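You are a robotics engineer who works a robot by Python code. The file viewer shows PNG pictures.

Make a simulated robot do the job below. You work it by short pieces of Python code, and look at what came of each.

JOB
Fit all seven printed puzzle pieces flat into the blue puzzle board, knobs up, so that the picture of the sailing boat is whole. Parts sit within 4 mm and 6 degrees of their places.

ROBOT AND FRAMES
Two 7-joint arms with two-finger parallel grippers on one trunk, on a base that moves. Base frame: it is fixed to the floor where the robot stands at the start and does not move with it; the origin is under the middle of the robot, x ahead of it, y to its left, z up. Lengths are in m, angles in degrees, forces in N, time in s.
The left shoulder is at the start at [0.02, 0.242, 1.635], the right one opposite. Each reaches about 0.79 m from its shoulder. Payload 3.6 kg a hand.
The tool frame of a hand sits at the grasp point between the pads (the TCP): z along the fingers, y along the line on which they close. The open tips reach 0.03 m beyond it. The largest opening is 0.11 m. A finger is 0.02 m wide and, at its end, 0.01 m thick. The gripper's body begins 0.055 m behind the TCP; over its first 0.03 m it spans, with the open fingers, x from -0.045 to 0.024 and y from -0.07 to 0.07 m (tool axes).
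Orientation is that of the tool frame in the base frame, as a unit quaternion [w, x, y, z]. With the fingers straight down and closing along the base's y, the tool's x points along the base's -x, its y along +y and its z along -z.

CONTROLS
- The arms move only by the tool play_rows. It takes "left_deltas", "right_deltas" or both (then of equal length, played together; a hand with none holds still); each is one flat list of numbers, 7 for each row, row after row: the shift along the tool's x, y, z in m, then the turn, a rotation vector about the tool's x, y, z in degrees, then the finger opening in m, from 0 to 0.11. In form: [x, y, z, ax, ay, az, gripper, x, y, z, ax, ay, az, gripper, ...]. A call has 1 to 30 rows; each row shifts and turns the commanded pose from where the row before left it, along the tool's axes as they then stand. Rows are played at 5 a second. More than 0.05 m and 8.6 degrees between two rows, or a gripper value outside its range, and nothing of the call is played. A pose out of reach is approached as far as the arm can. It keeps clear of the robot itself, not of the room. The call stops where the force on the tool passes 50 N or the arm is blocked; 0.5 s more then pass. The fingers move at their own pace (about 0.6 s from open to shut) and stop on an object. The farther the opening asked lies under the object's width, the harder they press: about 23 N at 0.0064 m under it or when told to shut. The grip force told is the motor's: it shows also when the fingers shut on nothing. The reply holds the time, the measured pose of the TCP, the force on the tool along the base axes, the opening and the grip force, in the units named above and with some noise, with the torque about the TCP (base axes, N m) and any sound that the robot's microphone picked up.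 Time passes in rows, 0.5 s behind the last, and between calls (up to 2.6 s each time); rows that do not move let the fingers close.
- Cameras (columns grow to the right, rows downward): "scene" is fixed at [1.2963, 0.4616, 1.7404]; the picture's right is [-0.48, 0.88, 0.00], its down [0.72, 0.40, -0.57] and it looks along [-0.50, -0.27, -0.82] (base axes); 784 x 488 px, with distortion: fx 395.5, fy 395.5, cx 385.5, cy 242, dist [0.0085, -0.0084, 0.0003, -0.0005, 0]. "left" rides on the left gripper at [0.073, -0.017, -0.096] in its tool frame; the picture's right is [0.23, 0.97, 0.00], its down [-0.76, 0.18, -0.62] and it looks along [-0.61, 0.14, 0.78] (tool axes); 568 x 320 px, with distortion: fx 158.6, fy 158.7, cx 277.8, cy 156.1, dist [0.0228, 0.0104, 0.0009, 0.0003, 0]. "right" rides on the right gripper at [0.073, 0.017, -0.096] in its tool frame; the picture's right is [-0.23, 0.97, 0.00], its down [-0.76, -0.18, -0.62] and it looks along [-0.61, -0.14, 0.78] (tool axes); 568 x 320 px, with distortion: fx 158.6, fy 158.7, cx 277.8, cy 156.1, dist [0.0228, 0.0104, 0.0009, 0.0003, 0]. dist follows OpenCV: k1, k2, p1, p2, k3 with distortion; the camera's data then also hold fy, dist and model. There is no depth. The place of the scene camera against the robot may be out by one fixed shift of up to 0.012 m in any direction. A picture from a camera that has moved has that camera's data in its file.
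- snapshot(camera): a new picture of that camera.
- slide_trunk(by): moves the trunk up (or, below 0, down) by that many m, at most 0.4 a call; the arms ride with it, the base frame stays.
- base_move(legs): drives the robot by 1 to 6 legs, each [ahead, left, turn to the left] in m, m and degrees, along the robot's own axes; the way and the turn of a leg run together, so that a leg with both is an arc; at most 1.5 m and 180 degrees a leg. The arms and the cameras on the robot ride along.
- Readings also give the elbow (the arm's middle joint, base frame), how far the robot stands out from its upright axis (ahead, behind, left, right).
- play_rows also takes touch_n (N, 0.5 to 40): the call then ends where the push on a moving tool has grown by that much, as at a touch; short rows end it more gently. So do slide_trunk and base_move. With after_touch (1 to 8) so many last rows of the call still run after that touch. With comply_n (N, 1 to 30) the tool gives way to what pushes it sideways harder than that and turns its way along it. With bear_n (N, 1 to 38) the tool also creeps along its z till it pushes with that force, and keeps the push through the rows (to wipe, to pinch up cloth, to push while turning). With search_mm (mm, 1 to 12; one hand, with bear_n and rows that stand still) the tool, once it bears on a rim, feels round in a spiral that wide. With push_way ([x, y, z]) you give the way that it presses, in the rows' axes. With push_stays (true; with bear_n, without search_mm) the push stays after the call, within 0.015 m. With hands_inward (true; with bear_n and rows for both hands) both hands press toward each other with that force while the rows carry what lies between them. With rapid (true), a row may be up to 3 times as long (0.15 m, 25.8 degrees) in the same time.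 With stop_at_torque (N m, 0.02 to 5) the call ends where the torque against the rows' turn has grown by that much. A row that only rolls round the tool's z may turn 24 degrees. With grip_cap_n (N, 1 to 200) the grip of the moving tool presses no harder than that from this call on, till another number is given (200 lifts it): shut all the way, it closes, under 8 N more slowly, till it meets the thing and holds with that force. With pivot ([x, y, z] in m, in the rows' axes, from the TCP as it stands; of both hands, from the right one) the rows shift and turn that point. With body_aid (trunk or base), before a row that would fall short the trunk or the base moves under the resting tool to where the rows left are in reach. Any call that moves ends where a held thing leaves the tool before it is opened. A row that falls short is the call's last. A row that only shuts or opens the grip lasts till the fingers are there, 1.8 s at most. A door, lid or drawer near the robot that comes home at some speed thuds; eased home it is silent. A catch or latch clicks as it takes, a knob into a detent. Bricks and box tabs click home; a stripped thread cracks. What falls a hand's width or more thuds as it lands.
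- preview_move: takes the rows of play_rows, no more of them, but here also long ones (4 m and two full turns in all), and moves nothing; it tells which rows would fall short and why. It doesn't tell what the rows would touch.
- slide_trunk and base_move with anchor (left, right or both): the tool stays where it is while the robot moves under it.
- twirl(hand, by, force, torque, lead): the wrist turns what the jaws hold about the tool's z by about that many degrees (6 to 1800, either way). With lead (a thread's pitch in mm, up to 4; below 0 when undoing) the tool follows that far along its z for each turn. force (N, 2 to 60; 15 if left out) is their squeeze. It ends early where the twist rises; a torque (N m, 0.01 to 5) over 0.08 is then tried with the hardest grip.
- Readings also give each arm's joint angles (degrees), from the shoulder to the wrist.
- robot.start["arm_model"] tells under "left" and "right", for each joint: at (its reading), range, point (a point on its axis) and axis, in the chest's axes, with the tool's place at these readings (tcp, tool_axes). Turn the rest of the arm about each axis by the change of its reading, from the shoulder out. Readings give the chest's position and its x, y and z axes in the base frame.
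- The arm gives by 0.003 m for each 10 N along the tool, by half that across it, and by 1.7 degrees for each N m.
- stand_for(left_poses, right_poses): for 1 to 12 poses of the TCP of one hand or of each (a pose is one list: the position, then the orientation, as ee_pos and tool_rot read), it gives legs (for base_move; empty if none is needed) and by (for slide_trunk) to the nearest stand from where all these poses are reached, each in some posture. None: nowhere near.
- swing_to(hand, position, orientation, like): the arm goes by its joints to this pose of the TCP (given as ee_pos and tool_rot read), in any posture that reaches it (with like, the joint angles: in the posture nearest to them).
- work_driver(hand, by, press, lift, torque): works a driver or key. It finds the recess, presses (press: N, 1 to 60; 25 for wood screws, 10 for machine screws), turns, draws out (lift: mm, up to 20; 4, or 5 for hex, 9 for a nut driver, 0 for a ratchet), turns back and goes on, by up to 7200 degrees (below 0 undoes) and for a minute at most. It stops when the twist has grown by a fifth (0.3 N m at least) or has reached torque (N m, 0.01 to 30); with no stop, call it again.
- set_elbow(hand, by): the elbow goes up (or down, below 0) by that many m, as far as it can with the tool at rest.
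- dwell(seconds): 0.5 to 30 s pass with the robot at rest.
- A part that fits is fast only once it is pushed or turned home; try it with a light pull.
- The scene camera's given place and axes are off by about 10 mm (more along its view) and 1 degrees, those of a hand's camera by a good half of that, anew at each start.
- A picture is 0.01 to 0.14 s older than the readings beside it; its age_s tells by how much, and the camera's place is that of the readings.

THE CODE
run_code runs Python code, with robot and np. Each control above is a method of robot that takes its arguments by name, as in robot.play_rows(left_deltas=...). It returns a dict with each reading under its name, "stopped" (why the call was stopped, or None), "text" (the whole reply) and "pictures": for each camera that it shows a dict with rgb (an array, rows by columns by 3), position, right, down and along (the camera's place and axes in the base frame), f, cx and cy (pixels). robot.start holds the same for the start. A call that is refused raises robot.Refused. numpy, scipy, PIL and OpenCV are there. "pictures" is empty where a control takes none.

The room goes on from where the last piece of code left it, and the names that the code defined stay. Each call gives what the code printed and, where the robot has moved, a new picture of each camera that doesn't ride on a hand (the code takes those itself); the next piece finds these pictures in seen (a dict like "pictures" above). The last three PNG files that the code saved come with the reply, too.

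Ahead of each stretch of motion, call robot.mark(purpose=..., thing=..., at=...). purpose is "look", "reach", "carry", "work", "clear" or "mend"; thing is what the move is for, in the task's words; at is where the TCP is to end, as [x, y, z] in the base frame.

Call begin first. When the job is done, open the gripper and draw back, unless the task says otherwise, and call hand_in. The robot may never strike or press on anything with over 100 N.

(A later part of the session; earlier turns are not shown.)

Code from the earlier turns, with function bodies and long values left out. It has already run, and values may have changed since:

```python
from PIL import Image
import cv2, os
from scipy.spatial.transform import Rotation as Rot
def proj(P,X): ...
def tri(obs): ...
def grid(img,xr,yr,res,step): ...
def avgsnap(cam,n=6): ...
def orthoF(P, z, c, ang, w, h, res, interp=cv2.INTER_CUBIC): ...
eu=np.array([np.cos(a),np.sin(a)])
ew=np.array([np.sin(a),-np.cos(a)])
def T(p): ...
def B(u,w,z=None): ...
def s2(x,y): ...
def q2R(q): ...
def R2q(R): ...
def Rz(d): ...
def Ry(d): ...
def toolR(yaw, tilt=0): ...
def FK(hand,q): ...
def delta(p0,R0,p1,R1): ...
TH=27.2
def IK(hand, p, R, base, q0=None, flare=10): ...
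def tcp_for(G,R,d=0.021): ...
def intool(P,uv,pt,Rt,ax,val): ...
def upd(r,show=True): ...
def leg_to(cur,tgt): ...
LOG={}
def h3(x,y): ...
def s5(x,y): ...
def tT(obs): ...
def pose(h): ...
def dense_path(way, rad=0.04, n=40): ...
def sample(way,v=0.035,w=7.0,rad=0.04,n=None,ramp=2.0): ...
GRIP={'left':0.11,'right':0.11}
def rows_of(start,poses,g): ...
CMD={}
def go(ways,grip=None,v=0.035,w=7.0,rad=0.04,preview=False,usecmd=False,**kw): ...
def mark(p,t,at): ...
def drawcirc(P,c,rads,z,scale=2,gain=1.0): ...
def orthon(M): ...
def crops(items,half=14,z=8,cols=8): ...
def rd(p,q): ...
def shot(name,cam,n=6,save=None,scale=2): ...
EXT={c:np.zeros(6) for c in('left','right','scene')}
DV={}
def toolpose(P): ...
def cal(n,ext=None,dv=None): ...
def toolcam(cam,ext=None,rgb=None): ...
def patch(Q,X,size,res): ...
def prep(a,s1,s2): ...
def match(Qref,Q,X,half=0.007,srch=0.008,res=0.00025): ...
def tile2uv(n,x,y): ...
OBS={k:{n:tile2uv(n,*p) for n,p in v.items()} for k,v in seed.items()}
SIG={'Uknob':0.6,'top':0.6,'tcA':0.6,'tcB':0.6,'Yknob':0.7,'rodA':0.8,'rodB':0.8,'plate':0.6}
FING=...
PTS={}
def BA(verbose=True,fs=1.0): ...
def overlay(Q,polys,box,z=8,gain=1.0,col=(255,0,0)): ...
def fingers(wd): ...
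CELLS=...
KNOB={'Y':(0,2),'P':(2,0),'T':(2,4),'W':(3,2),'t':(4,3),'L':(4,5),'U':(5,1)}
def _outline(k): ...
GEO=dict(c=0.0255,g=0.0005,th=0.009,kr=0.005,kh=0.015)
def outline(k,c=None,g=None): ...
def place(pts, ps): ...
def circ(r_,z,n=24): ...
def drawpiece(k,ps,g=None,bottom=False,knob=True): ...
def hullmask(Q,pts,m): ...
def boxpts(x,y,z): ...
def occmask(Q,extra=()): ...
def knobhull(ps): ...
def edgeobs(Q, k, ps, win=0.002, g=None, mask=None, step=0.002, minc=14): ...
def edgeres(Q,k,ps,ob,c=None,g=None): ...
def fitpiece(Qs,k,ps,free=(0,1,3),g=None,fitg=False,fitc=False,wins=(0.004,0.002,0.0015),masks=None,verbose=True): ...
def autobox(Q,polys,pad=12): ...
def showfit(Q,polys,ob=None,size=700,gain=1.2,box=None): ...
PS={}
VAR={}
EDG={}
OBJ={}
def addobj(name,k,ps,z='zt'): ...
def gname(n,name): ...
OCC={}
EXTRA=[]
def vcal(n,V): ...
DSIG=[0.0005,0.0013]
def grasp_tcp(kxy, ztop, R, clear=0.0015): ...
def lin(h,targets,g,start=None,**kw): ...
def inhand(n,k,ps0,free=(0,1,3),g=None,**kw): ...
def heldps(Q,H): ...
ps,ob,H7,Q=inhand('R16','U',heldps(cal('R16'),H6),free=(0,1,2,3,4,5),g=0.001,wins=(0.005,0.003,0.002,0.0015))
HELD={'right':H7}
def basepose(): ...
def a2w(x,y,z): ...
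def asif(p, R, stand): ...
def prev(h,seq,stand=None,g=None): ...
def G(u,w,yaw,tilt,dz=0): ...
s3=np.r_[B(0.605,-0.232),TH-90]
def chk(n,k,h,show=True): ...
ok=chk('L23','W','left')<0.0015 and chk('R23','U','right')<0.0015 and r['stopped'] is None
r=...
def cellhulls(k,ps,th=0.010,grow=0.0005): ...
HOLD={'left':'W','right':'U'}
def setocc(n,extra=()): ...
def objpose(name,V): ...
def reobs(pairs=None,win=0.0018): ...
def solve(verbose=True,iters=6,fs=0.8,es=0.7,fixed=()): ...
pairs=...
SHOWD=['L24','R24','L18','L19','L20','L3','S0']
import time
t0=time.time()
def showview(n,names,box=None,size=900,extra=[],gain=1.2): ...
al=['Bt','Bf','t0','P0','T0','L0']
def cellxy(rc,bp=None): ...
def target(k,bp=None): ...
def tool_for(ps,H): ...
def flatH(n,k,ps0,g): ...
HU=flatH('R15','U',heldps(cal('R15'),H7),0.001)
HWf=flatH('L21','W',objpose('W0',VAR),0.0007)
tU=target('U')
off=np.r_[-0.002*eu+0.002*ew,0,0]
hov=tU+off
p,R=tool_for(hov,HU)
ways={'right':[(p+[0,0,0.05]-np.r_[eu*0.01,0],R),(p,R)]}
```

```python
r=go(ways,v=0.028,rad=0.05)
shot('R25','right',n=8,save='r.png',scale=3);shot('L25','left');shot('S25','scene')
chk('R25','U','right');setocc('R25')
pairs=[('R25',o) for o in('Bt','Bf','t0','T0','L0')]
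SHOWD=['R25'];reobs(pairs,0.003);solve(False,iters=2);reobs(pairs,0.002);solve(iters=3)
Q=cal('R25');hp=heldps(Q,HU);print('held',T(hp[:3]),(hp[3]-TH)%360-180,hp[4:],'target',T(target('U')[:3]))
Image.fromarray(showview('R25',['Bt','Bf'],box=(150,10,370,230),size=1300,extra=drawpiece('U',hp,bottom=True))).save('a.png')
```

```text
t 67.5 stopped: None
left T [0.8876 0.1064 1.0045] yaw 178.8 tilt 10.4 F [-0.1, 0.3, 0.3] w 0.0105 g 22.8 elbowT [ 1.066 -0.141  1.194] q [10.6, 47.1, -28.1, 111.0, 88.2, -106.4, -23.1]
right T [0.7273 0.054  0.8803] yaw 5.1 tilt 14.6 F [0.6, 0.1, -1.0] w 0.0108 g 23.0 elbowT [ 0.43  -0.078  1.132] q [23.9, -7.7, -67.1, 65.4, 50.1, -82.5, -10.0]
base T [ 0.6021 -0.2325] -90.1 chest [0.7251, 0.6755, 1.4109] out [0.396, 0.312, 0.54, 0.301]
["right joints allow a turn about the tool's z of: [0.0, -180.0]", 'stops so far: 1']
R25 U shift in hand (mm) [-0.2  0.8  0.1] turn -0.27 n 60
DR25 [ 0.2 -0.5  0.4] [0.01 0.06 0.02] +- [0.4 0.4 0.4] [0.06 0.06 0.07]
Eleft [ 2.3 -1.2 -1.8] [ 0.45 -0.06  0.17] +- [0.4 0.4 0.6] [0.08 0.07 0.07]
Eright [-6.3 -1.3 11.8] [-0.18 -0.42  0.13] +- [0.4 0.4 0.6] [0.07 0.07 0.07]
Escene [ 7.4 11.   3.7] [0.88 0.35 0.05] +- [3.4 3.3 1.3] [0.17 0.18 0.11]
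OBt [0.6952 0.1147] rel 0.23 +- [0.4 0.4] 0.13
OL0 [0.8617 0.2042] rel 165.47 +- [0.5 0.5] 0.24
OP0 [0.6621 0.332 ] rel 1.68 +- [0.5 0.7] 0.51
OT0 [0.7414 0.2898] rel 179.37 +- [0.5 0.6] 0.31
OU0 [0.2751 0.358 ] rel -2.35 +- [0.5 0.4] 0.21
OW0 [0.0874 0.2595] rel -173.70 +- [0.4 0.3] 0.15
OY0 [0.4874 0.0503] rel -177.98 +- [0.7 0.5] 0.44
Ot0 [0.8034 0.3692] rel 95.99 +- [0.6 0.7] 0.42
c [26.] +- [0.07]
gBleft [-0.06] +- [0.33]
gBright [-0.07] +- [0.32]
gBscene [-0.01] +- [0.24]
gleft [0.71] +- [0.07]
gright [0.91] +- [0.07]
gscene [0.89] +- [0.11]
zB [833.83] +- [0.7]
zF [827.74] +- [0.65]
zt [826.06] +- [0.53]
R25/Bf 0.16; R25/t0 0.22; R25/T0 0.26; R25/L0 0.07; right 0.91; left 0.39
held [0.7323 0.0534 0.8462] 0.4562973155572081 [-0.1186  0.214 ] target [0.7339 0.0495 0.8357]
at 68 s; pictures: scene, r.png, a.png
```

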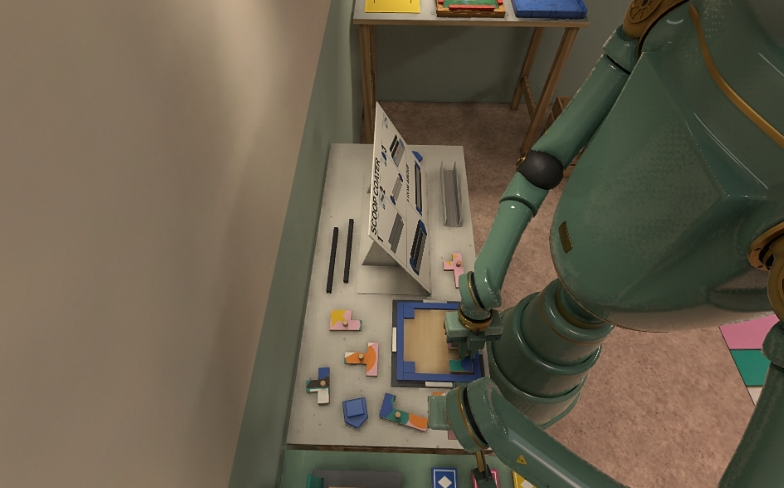

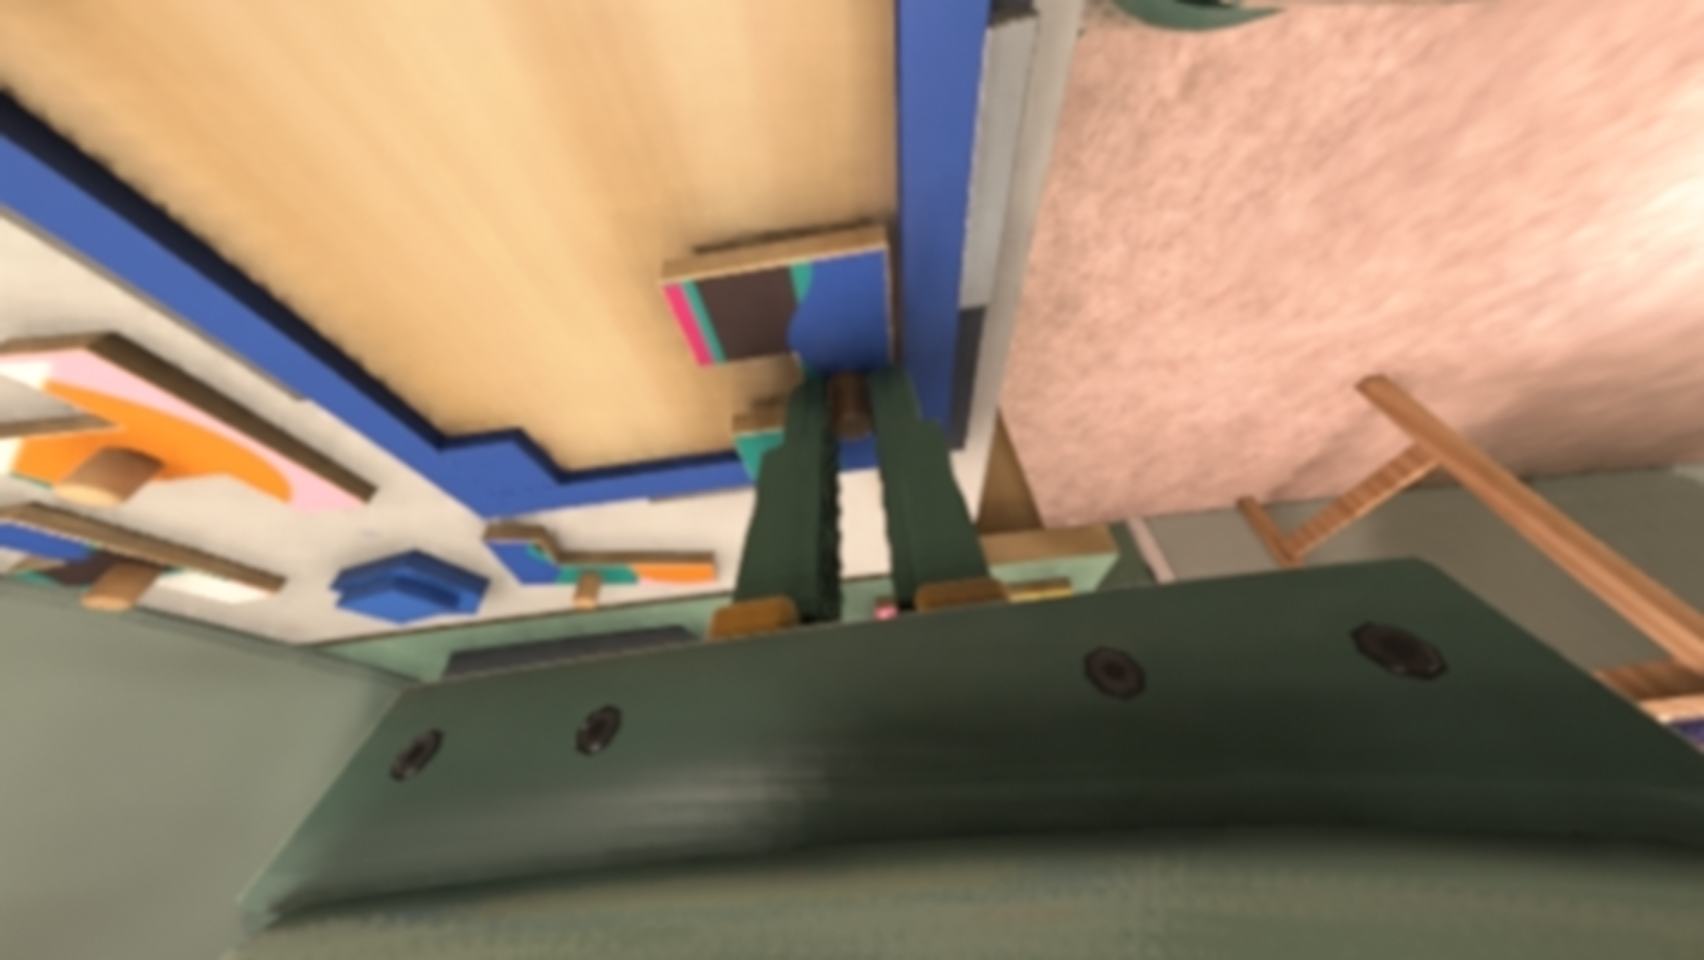

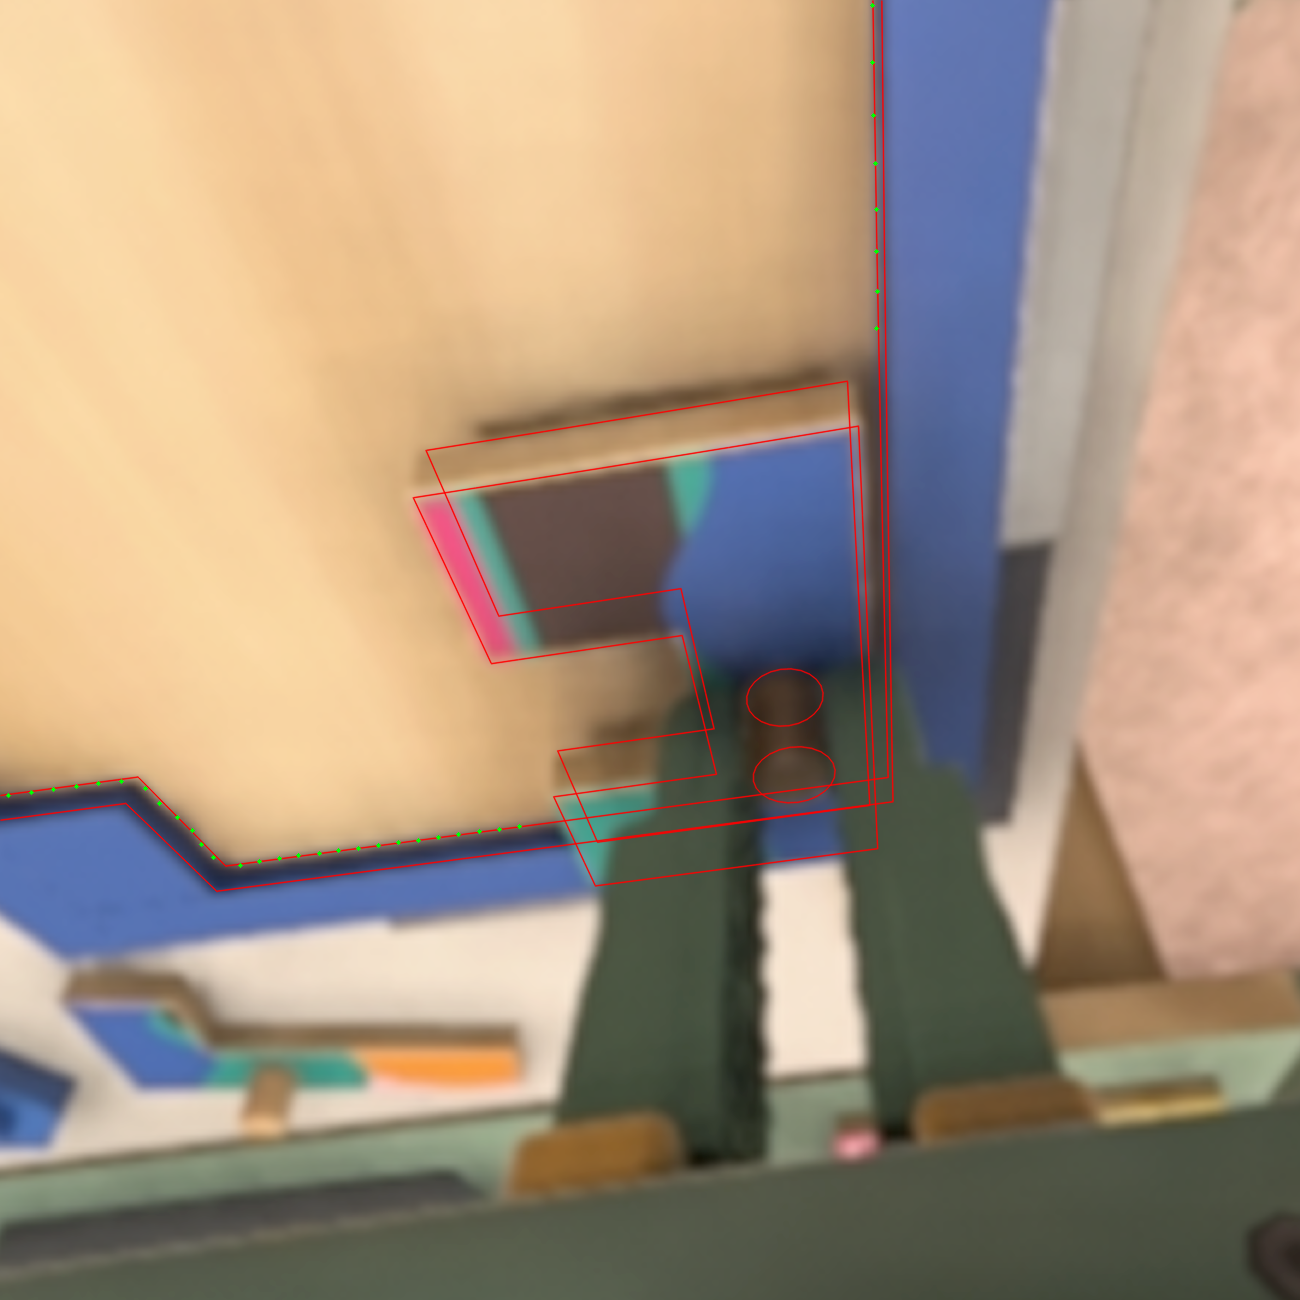

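```python
HREF={'right':('R15','U',0.001),'left':('L21','W',0.0007)}
def reH(h,verbose=False):
    n,k,g=HREF[h]; Q=cal(n); p0=heldps(Q,HELD[h])
    ps,ob,H,Q=inhand(n,k,np.r_[p0[:2],VAR['zt'][0],p0[3],0,0],g=g,verbose=verbose); HELD[h]=H; return H
def report(n,h,tg):
    Q=cal(n);hp=heldps(Q,HELD[h]); d=T(hp[:3])-T(tg[:3]); a=(hp[3]-tg[3]+180)%360-180
    print(n,'held - target: u %.2f w %.2f z %.2f mm, turn %.2f, lean'%(*(d*1000),a),hp[4:].round(2)); return hp
HU=reH('right');hp=report('R25','right',target('U'))
def v3(du,dw,dz): return np.r_[eu*du+ew*dw,dz]
p,R=pose('right')
steps=[v3(0,-0.001,-0.002),v3(0,-0.0018,-0.004),v3(0,-0.0018,-0.006),v3(0,-0.0018,-0.0075)]+[v3(0,-0.0018,-z) for z in np.arange(0.0085,0.0146,0.001)]
r=lin('right',[p+s for s in steps],0.0,touch_n=2.5)
shot('R26','right',n=8);setocc('R26')
pairs=[('R26',o) for o in('Bt','Bf','T0','L0')]
SHOWD=['R26'];reobs(pairs,0.003);solve(False,iters=2);reobs(pairs,0.002);solve(False,iters=2)
HU=reH('right');hp=report('R26','right',target('U'));chk('R26','U','right')
Image.fromarray(showview('R26',['Bt','Bf'],box=(190,50,340,200),size=1200,extra=drawpiece('U',hp,bottom=True))).save('a.png')
```

```text
R25 held - target: u -1.29 w 4.25 z 10.17 mm, turn 0.14, lean [-0.12  0.21]
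t 70.0 stopped: stopped in row 10 (right hand): the force on the tool changed by as much as was asked; the commanded pose now lies on the row's line, as far along as the tool got
left T [0.8877 0.1063 1.0045] yaw 178.8 tilt 10.4 F [0.0, 0.2, -0.3] w 0.0105 g 23.3 elbowT [ 1.066 -0.141  1.194] q [10.6, 47.1, -28.1, 111.0, 88.2, -106.4, -23.1]
right T [0.7273 0.0525 0.8707] yaw 5.1 tilt 14.6 F [0.6, -0.2, 1.4] w 0.0108 g 23.6 elbowT [ 0.434 -0.067  1.137] q [25.8, -7.5, -71.0, 62.6, 51.4, -78.1, -9.9]
base T [ 0.6021 -0.2325] -90.1 chest [0.725, 0.6755, 1.4108] out [0.396, 0.312, 0.54, 0.301]
["right joints allow a turn about the tool's z of: [10.0, -180.0]", 'stops so far: 1', "stopped in row 10 (right hand): the force on the tool changed by as much as was asked; the commanded pose now lies on the row's line, as far along as the tool got"]
R26 held - target: u -1.66 w 2.33 z -0.57 mm, turn 0.22, lean [-0.1   0.11]
R26 U shift in hand (mm) [-0.2  0.9  0.1] turn -0.52 n 61
at 70 s; pictures: scene, a.png
```

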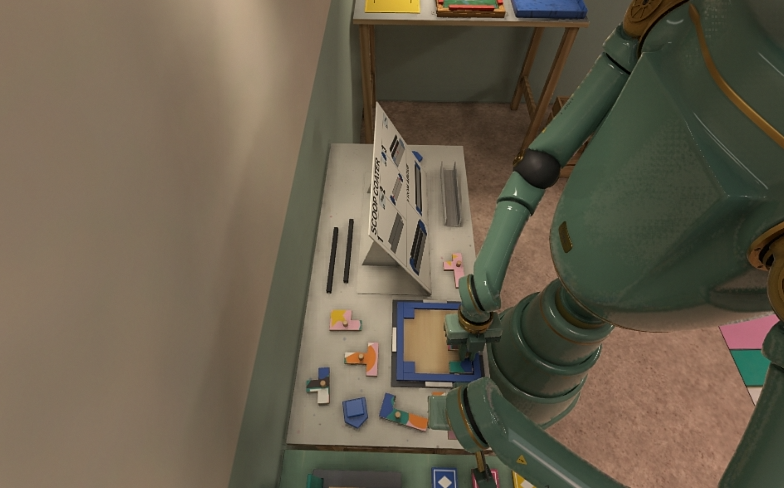

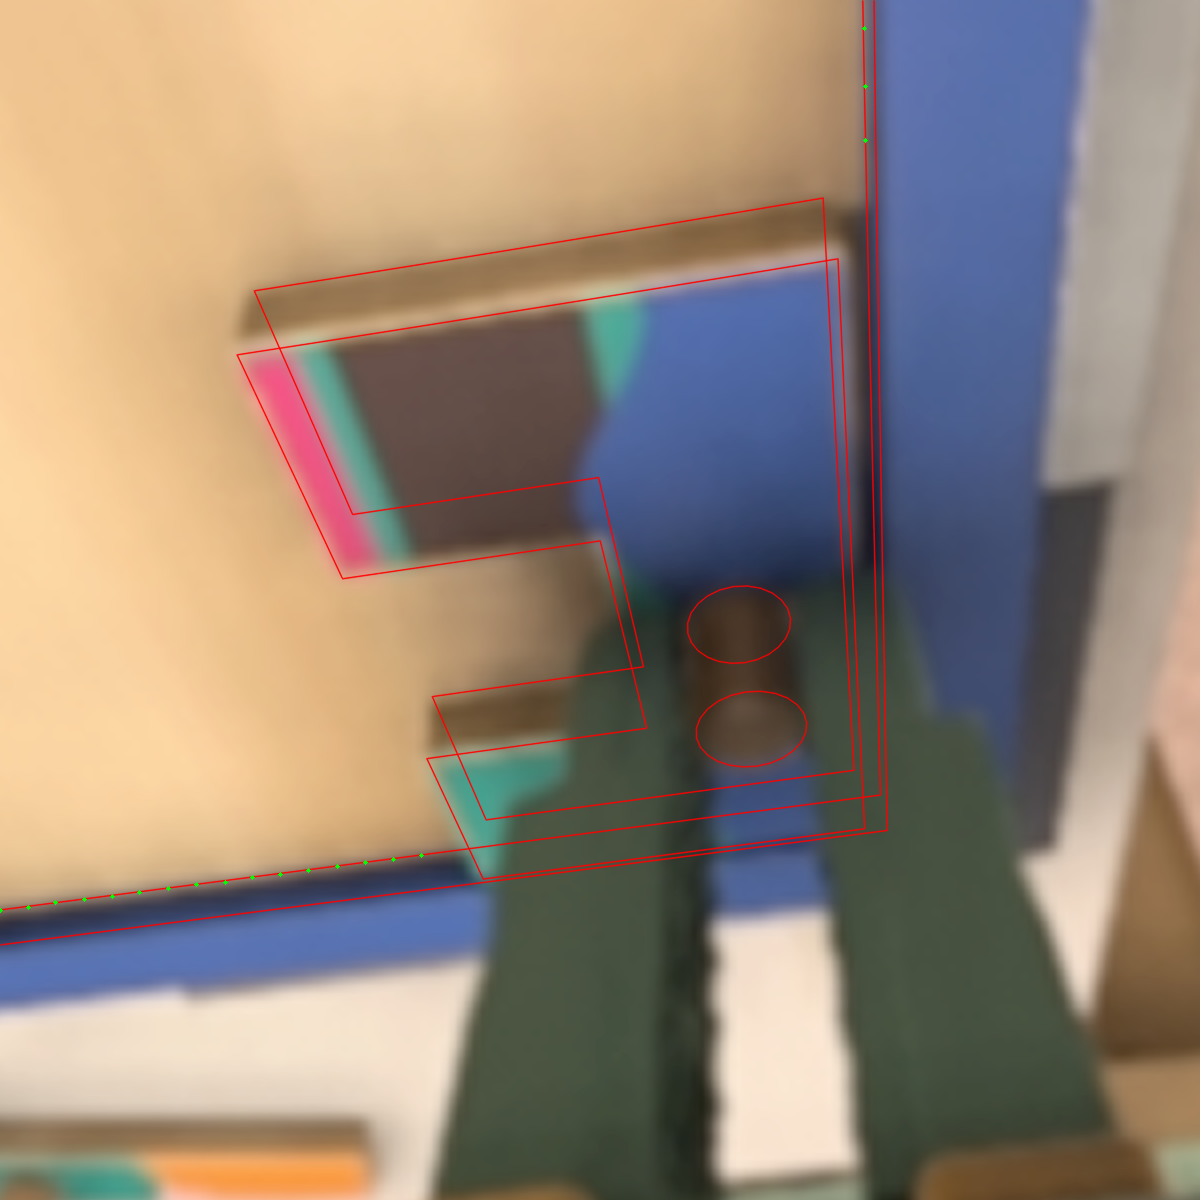

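```python
GEO['th']=0.008
p,R=pose('right')
mark('work','U-shaped puzzle piece',p+v3(0.002,-0.0025,0))
r=lin('right',[p+v3(0.002*f,-0.0025*f,0.0002) for f in(0.3,0.7,1,1,1)],0.0)
print('force in table axes',np.array(r['right_mean force'][:2])@eu,np.array(r['right_mean force'][:2])@ew,r['right_wrist_torque'])
shot('R27','right',n=8);setocc('R27')
pairs=[('R27',o) for o in('Bt','Bf','T0','L0')]
SHOWD=['R27'];reobs(pairs,0.003);solve(False,iters=2);reobs(pairs,0.002);solve(False,iters=2)
HU=reH('right');hp=report('R27','right',target('U'));chk('R27','U','right')
Image.fromarray(showview('R27',['Bt','Bf'],box=(190,50,340,200),size=1200,extra=drawpiece('U',hp,bottom=True))).save('a.png')
```

```text
t 71.1 stopped: None
left T [0.8876 0.1064 1.0045] yaw 178.8 tilt 10.4 F [-0.7, 0.1, -1.2] w 0.0105 g 23.2 elbowT [ 1.064 -0.142  1.197] q [10.6, 47.1, -28.1, 111.0, 88.2, -106.4, -23.1]
right T [0.7281 0.049  0.8714] yaw 5.1 tilt 14.6 F [0.1, 0.6, 0.0] w 0.0108 g 22.6 elbowT [ 0.432 -0.069  1.138] q [25.6, -7.6, -71.2, 62.8, 51.2, -78.4, -9.5]
base T [ 0.6021 -0.2325] -90.1 chest [0.7251, 0.6754, 1.4108] out [0.396, 0.312, 0.54, 0.301]
['left_mean force: [0.23, -0.14, -0.33]', 'right_mean force: [-0.06, 0.1, -0.74]', "right joints allow a turn about the tool's z of: [0.0, -180.0]", 'stops so far: 1']
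force in table axes -0.007655189691608427 -0.11636751295265141 [-0.01, -0.03, 0.01]
R27 held - target: u -0.69 w -0.35 z -0.33 mm, turn 0.27, lean [-0.08  0.19]
R27 U shift in hand (mm) [-0.1  0.1  0. ] turn -0.22 n 48
at 71 s; pictures: scene, a.png
```

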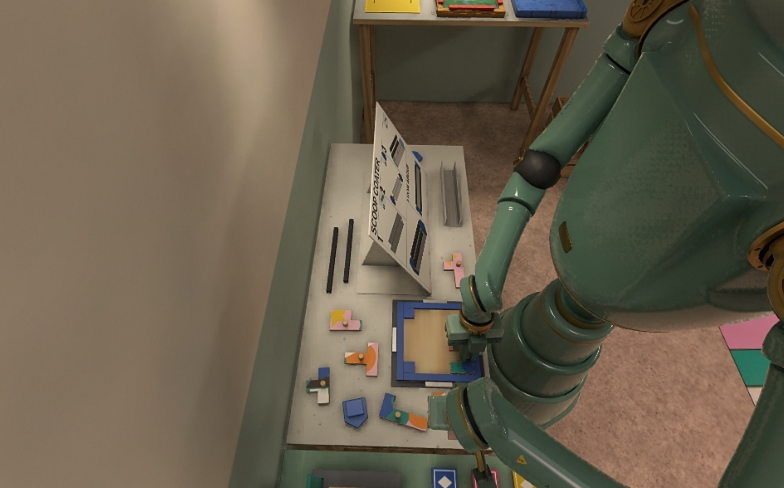

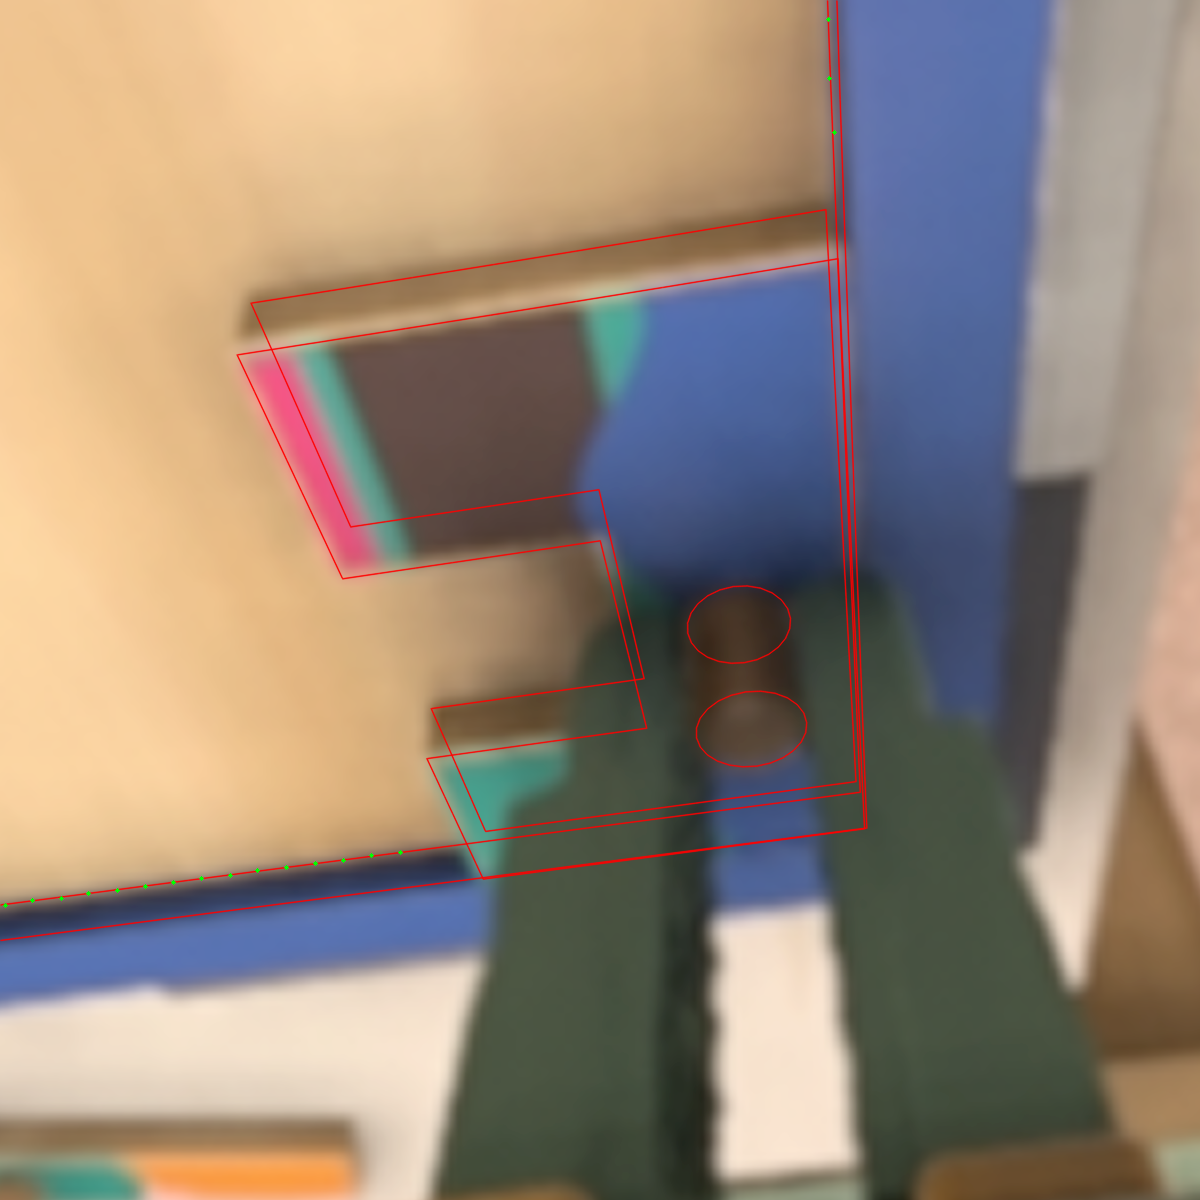

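```python
p,R=pose('right')
r=lin('right',[p+v3(0.0005*i,0,-0.0001*min(i,3)) for i in range(1,8)],0.0,touch_n=2.0)
shot('R28','right',n=8);setocc('R28')
pairs=[('R28',o) for o in('Bt','Bf','T0','L0')]
reobs(pairs,0.003);solve(False,iters=2);reobs(pairs,0.002);solve(False,iters=2)
HU=reH('right');hp=report('R28','right',target('U'));chk('R28','U','right');print(DV['R28'])
Image.fromarray(showview('R28',['Bt','Bf'],box=(190,50,340,200),size=1200,extra=drawpiece('U',hp,bottom=True))).save('a.png')
```

```text
t 73.2 stopped: stopped in row 7 (right hand): the force on the tool changed by as much as was asked; the commanded pose now lies on the row's line, as far along as the tool got
left T [0.8875 0.1064 1.0045] yaw 178.8 tilt 10.4 F [0.4, 0.1, 0.6] w 0.0105 g 23.0 elbowT [ 1.066 -0.143  1.196] q [10.6, 47.1, -28.1, 111.0, 88.2, -106.4, -23.1]
right T [0.7332 0.0495 0.8693] yaw 5.0 tilt 14.5 F [-2.3, 0.2, -0.4] w 0.0108 g 23.0 elbowT [ 0.435 -0.069  1.14 ] q [25.7, -8.2, -71.2, 62.1, 51.1, -78.2, -9.5]
base T [ 0.6021 -0.2325] -90.1 chest [0.7248, 0.6754, 1.4108] out [0.396, 0.312, 0.54, 0.302]
["right joints allow a turn about the tool's z of: [0.0, -180.0]", 'stops so far: 1', "stopped in row 7 (right hand): the force on the tool changed by as much as was asked; the commanded pose now lies on the row's line, as far along as the tool got"]
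R28 held - target: u 2.52 w -0.24 z -0.72 mm, turn 0.13, lean [-0.12  0.27]
R28 U shift in hand (mm) [-0.1  0.   0. ] turn -0.34 n 50
[-0.0007 -0.0004  0.0004 -0.0009  0.0002 -0.0003]
at 73 s; pictures: scene, a.png
```

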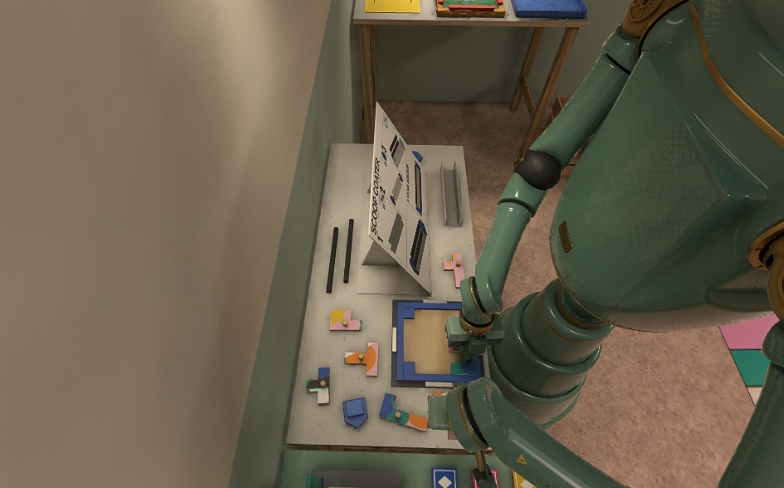

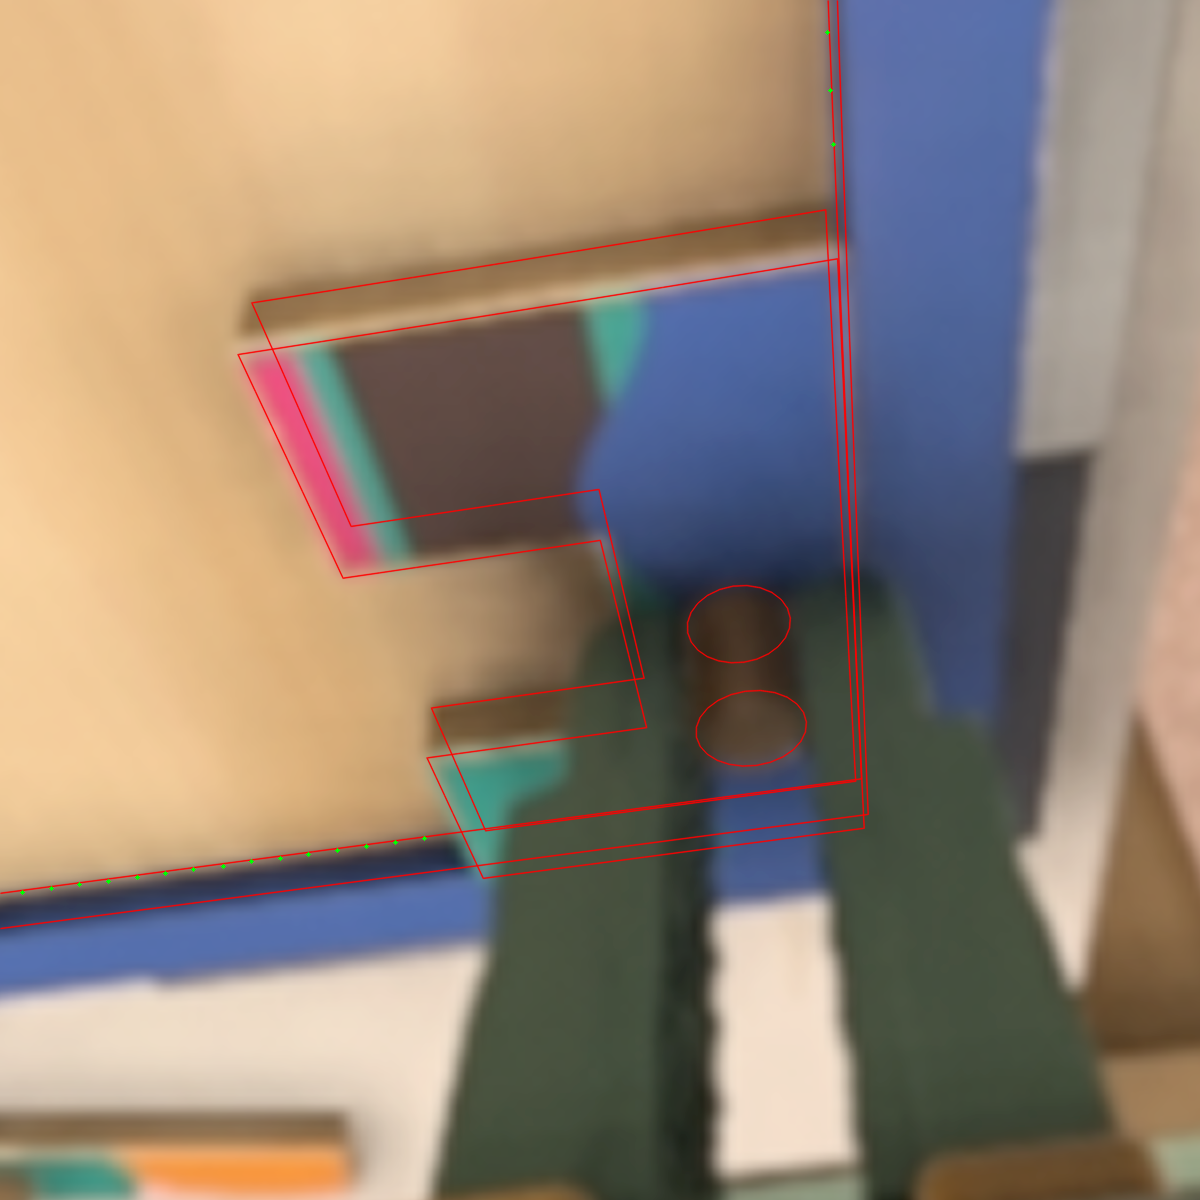

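```python
shot('S28','scene',n=8)
def eccshift(a,b,box):
    A=LOG[a]['rgb'][box[1]:box[3],box[0]:box[2]].mean(2).astype(np.float32);Bm=LOG[b]['rgb'][box[1]:box[3],box[0]:box[2]].mean(2).astype(np.float32)
    return cv2.findTransformECC(A,Bm,np.eye(2,3,dtype=np.float32),cv2.MOTION_TRANSLATION,(3,100,1e-6),None,1)[1][:,2]
for box in((388,295,430,330),(388,355,430,392),(325,305,365,335)): print(box,eccshift('S0','S25',box),eccshift('S25','S28',box))
Image.fromarray(np.hstack([overlay(cal(n),drawpiece('B',objpose('Bt',VAR),g=0),(385,290,495,400),8,1.3) for n in('S0','S28')])).save('a.png')
```

```text
(388, 295, 430, 330) [0.0382 0.0205] [0.0128 0.1192]
(388, 355, 430, 392) [ 0.0544 -0.0059] [0.0476 0.1075]
(325, 305, 365, 335) [ 0.0496 -0.003 ] [ 0.006  -0.0054]
at 73 s; pictures: a.png
```

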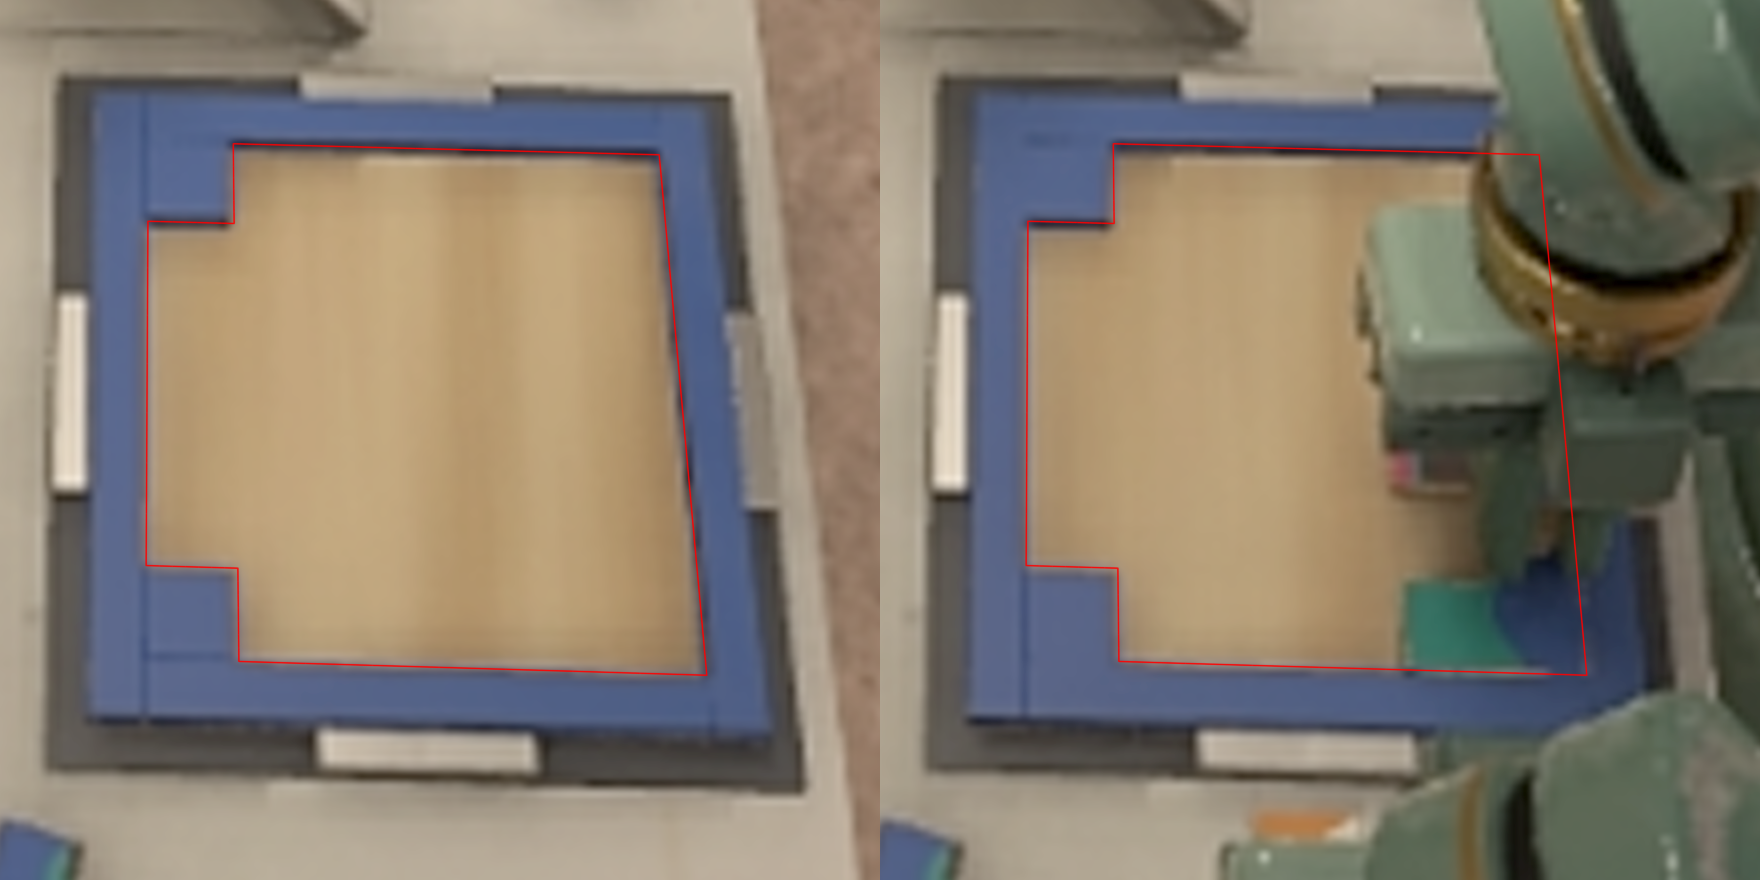

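```python
for key in [k for k in EDG if k[0]=='R28']: del EDG[key]
OBJ['Bt1']=dict(OBJ['Bt'],v='Bt')
def go2(ways,pre=None,grip=None,v=0.035,w=7.5,rad=0.04,preview=False,starts=None,**kw):
    # pre: rows played first, per hand, as lists of (p,R,g)
    grip=grip or {};pre=pre or {}; st_={h:(starts or {}).get(h,pose(h)) for h in ways}
    npre=max([len(x) for x in pre.values()]+[0])
    P0={h:pre.get(h,[(st_[h][0],st_[h][1],GRIP[h])]*npre) for h in ways}
    s1={h:(P0[h][-1][:2] if npre else st_[h]) for h in ways}
    n=max(len(sample([s1[h]]+ways[h],v,w,rad)) for h in ways); args={}
    for h in ways:
        ps=sample([s1[h]]+ways[h],v,w,rad,n=n); g=grip.get(h,P0[h][-1][2] if npre else GRIP[h])
        gs=[x[2] for x in P0[h]]+(list(g(n)) if callable(g) else [g]*n)
        args[h+'_deltas']=rows_of(st_[h],[x[:2] for x in P0[h]]+ps,gs)
    if preview: print(n+npre,'rows',robot.preview_move(**args)['text']); return
    assert n+npre<=30,n+npre
    r=robot.play_rows(**args,**kw)
    for h in ways: GRIP[h]=args[h+'_deltas'][-1];CMD[h]=ways[h][-1]
    return upd(r)
HW=reH('left')
tW=target('W'); hov=tW+np.r_[v3(0.001,0.002,0.0125),0]
pw,Rw=tool_for(hov,HW); print(T(pw))
p,R=pose('right');pl,Rl=pose('left')
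pre={'right':[(p,R,0.02),(p+[0,0,0.004],R,0.02)]}
ways={'right':[(p+[0,0,0.06],R),(B(0.55,0.02,0.97),toolR(TH-20,15)),(B(0.31,-0.02,0.99),toolR(TH-75,15))],'left':[(pw+v3(0.03,0,0.06),Rw),(pw,Rw)]}
go2(ways,pre,preview=True,v=0.04)
```

```text
[0.7142 0.1034 0.8836]
18 rows every row is in reach
at 73 s; pictures: scene
```

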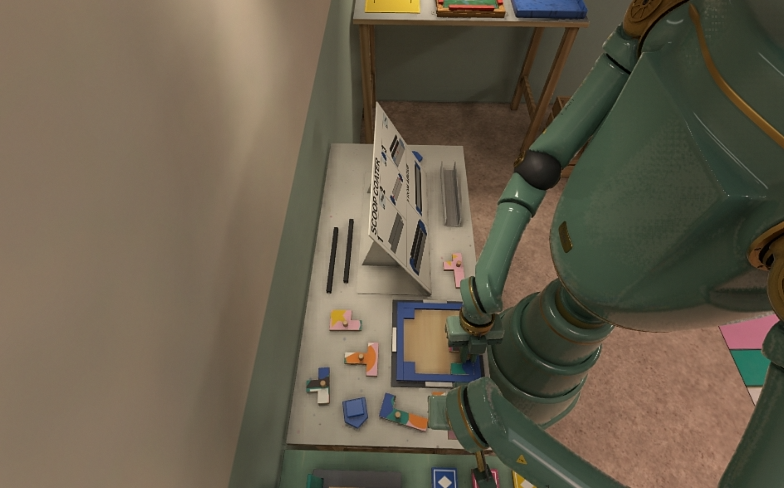

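```python
mark('carry','W-shaped puzzle piece',tool_for(tW,HW)[0])
r=go2(ways,pre,v=0.04)
HOLD['right']=None
shot('L29','left',n=10,save='l.png',scale=3);shot('S29','scene',n=10)
Q=cal('L29');hp=report('L29','left',tW);chk('L29','W','left')
tU=target('U')
polys=drawpiece('B',objpose('Bt',VAR),g=0)+drawpiece('B',objpose('Bf',VAR),g=0)+drawpiece('U',tU)+drawpiece('W',hp,bottom=True)
Image.fromarray(np.vstack([overlay(Q,[],(130,40,400,200),6.5,1.2),overlay(Q,polys,(130,40,400,200),6.5,1.2)])).save('a.png')
```

```text
t 77.5 stopped: None
left T [0.7132 0.1047 0.8842] yaw 179.3 tilt 9.8 F [0.5, 0.3, -0.7] w 0.0105 g 22.7 elbowT [ 0.931 -0.115  1.123] q [14.8, 19.3, -46.2, 88.9, 58.7, -93.8, -21.2]
right T [ 0.3071 -0.0206  0.9892] yaw -75.2 tilt 15.2 F [0.3, -0.4, -0.9] w 0.0197 g 0.0 elbowT [ 0.082 -0.239  1.278] q [-23.2, 66.6, -28.6, 135.5, 43.6, -73.8, 64.8]
base T [ 0.6021 -0.2325] -90.1 chest [0.7248, 0.6754, 1.4108] out [0.392, 0.312, 0.401, 0.598]
["left joints allow a turn about the tool's z of: [160.0, -120.0]", "right joints allow a turn about the tool's z of: [160.0, -250.0]", 'stops so far: 1']
L29 held - target: u -0.50 w 3.34 z 13.08 mm, turn 0.06, lean [-0.2 -0. ]
L29 W shift in hand (mm) [-0.7  0.3  0.1] turn 0.68 n 73
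at 77 s; pictures: scene, l.png
```

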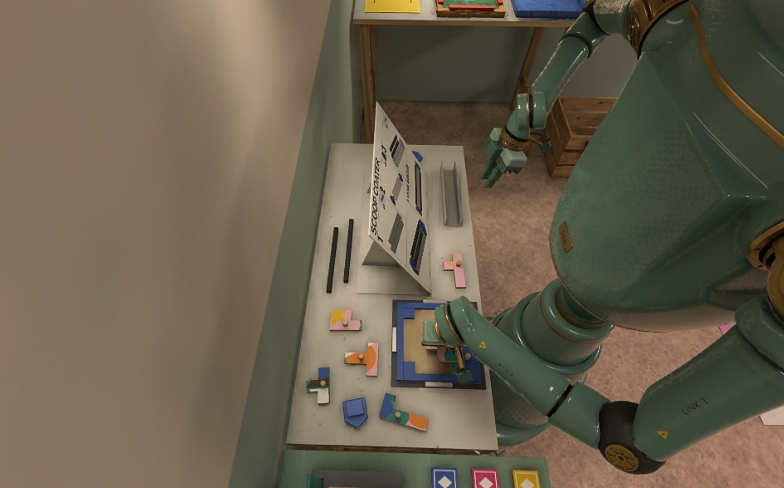

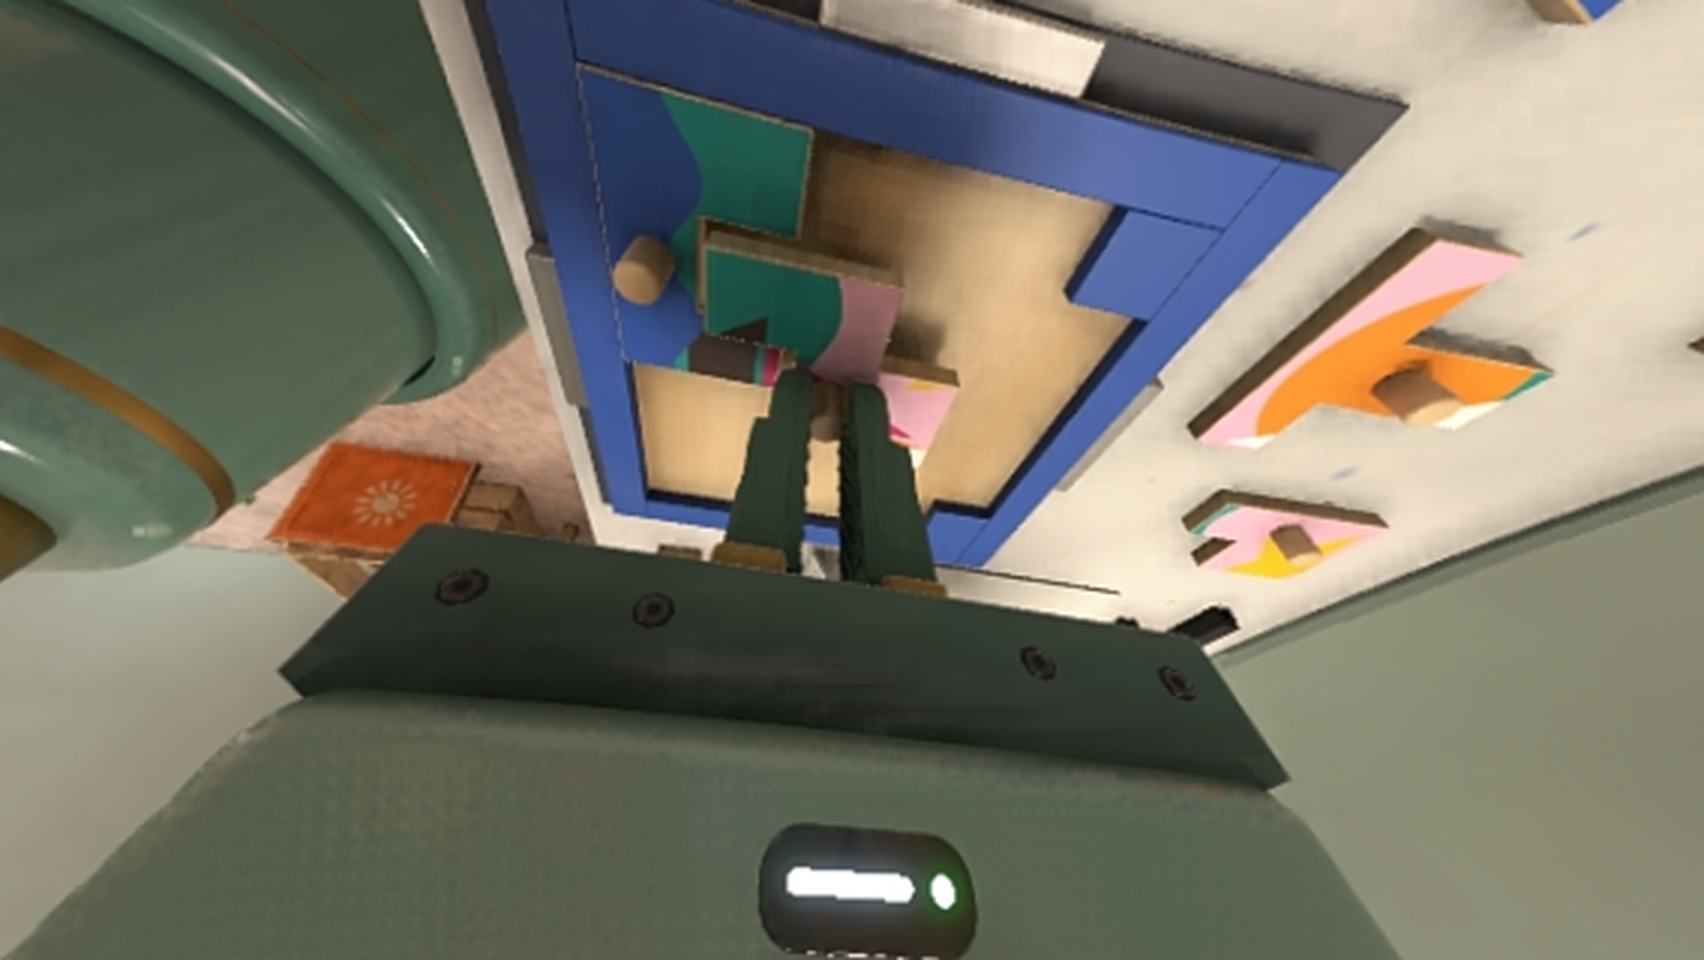

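```python
Image.fromarray(overlay(Q,[],(180,10,340,170),9,1.3)).save('a.png')
Image.fromarray(overlay(Q,polys,(180,10,390,190),8,1.3)).save('b.png')
```

```text
at 77 s; pictures: a.png, b.png
```

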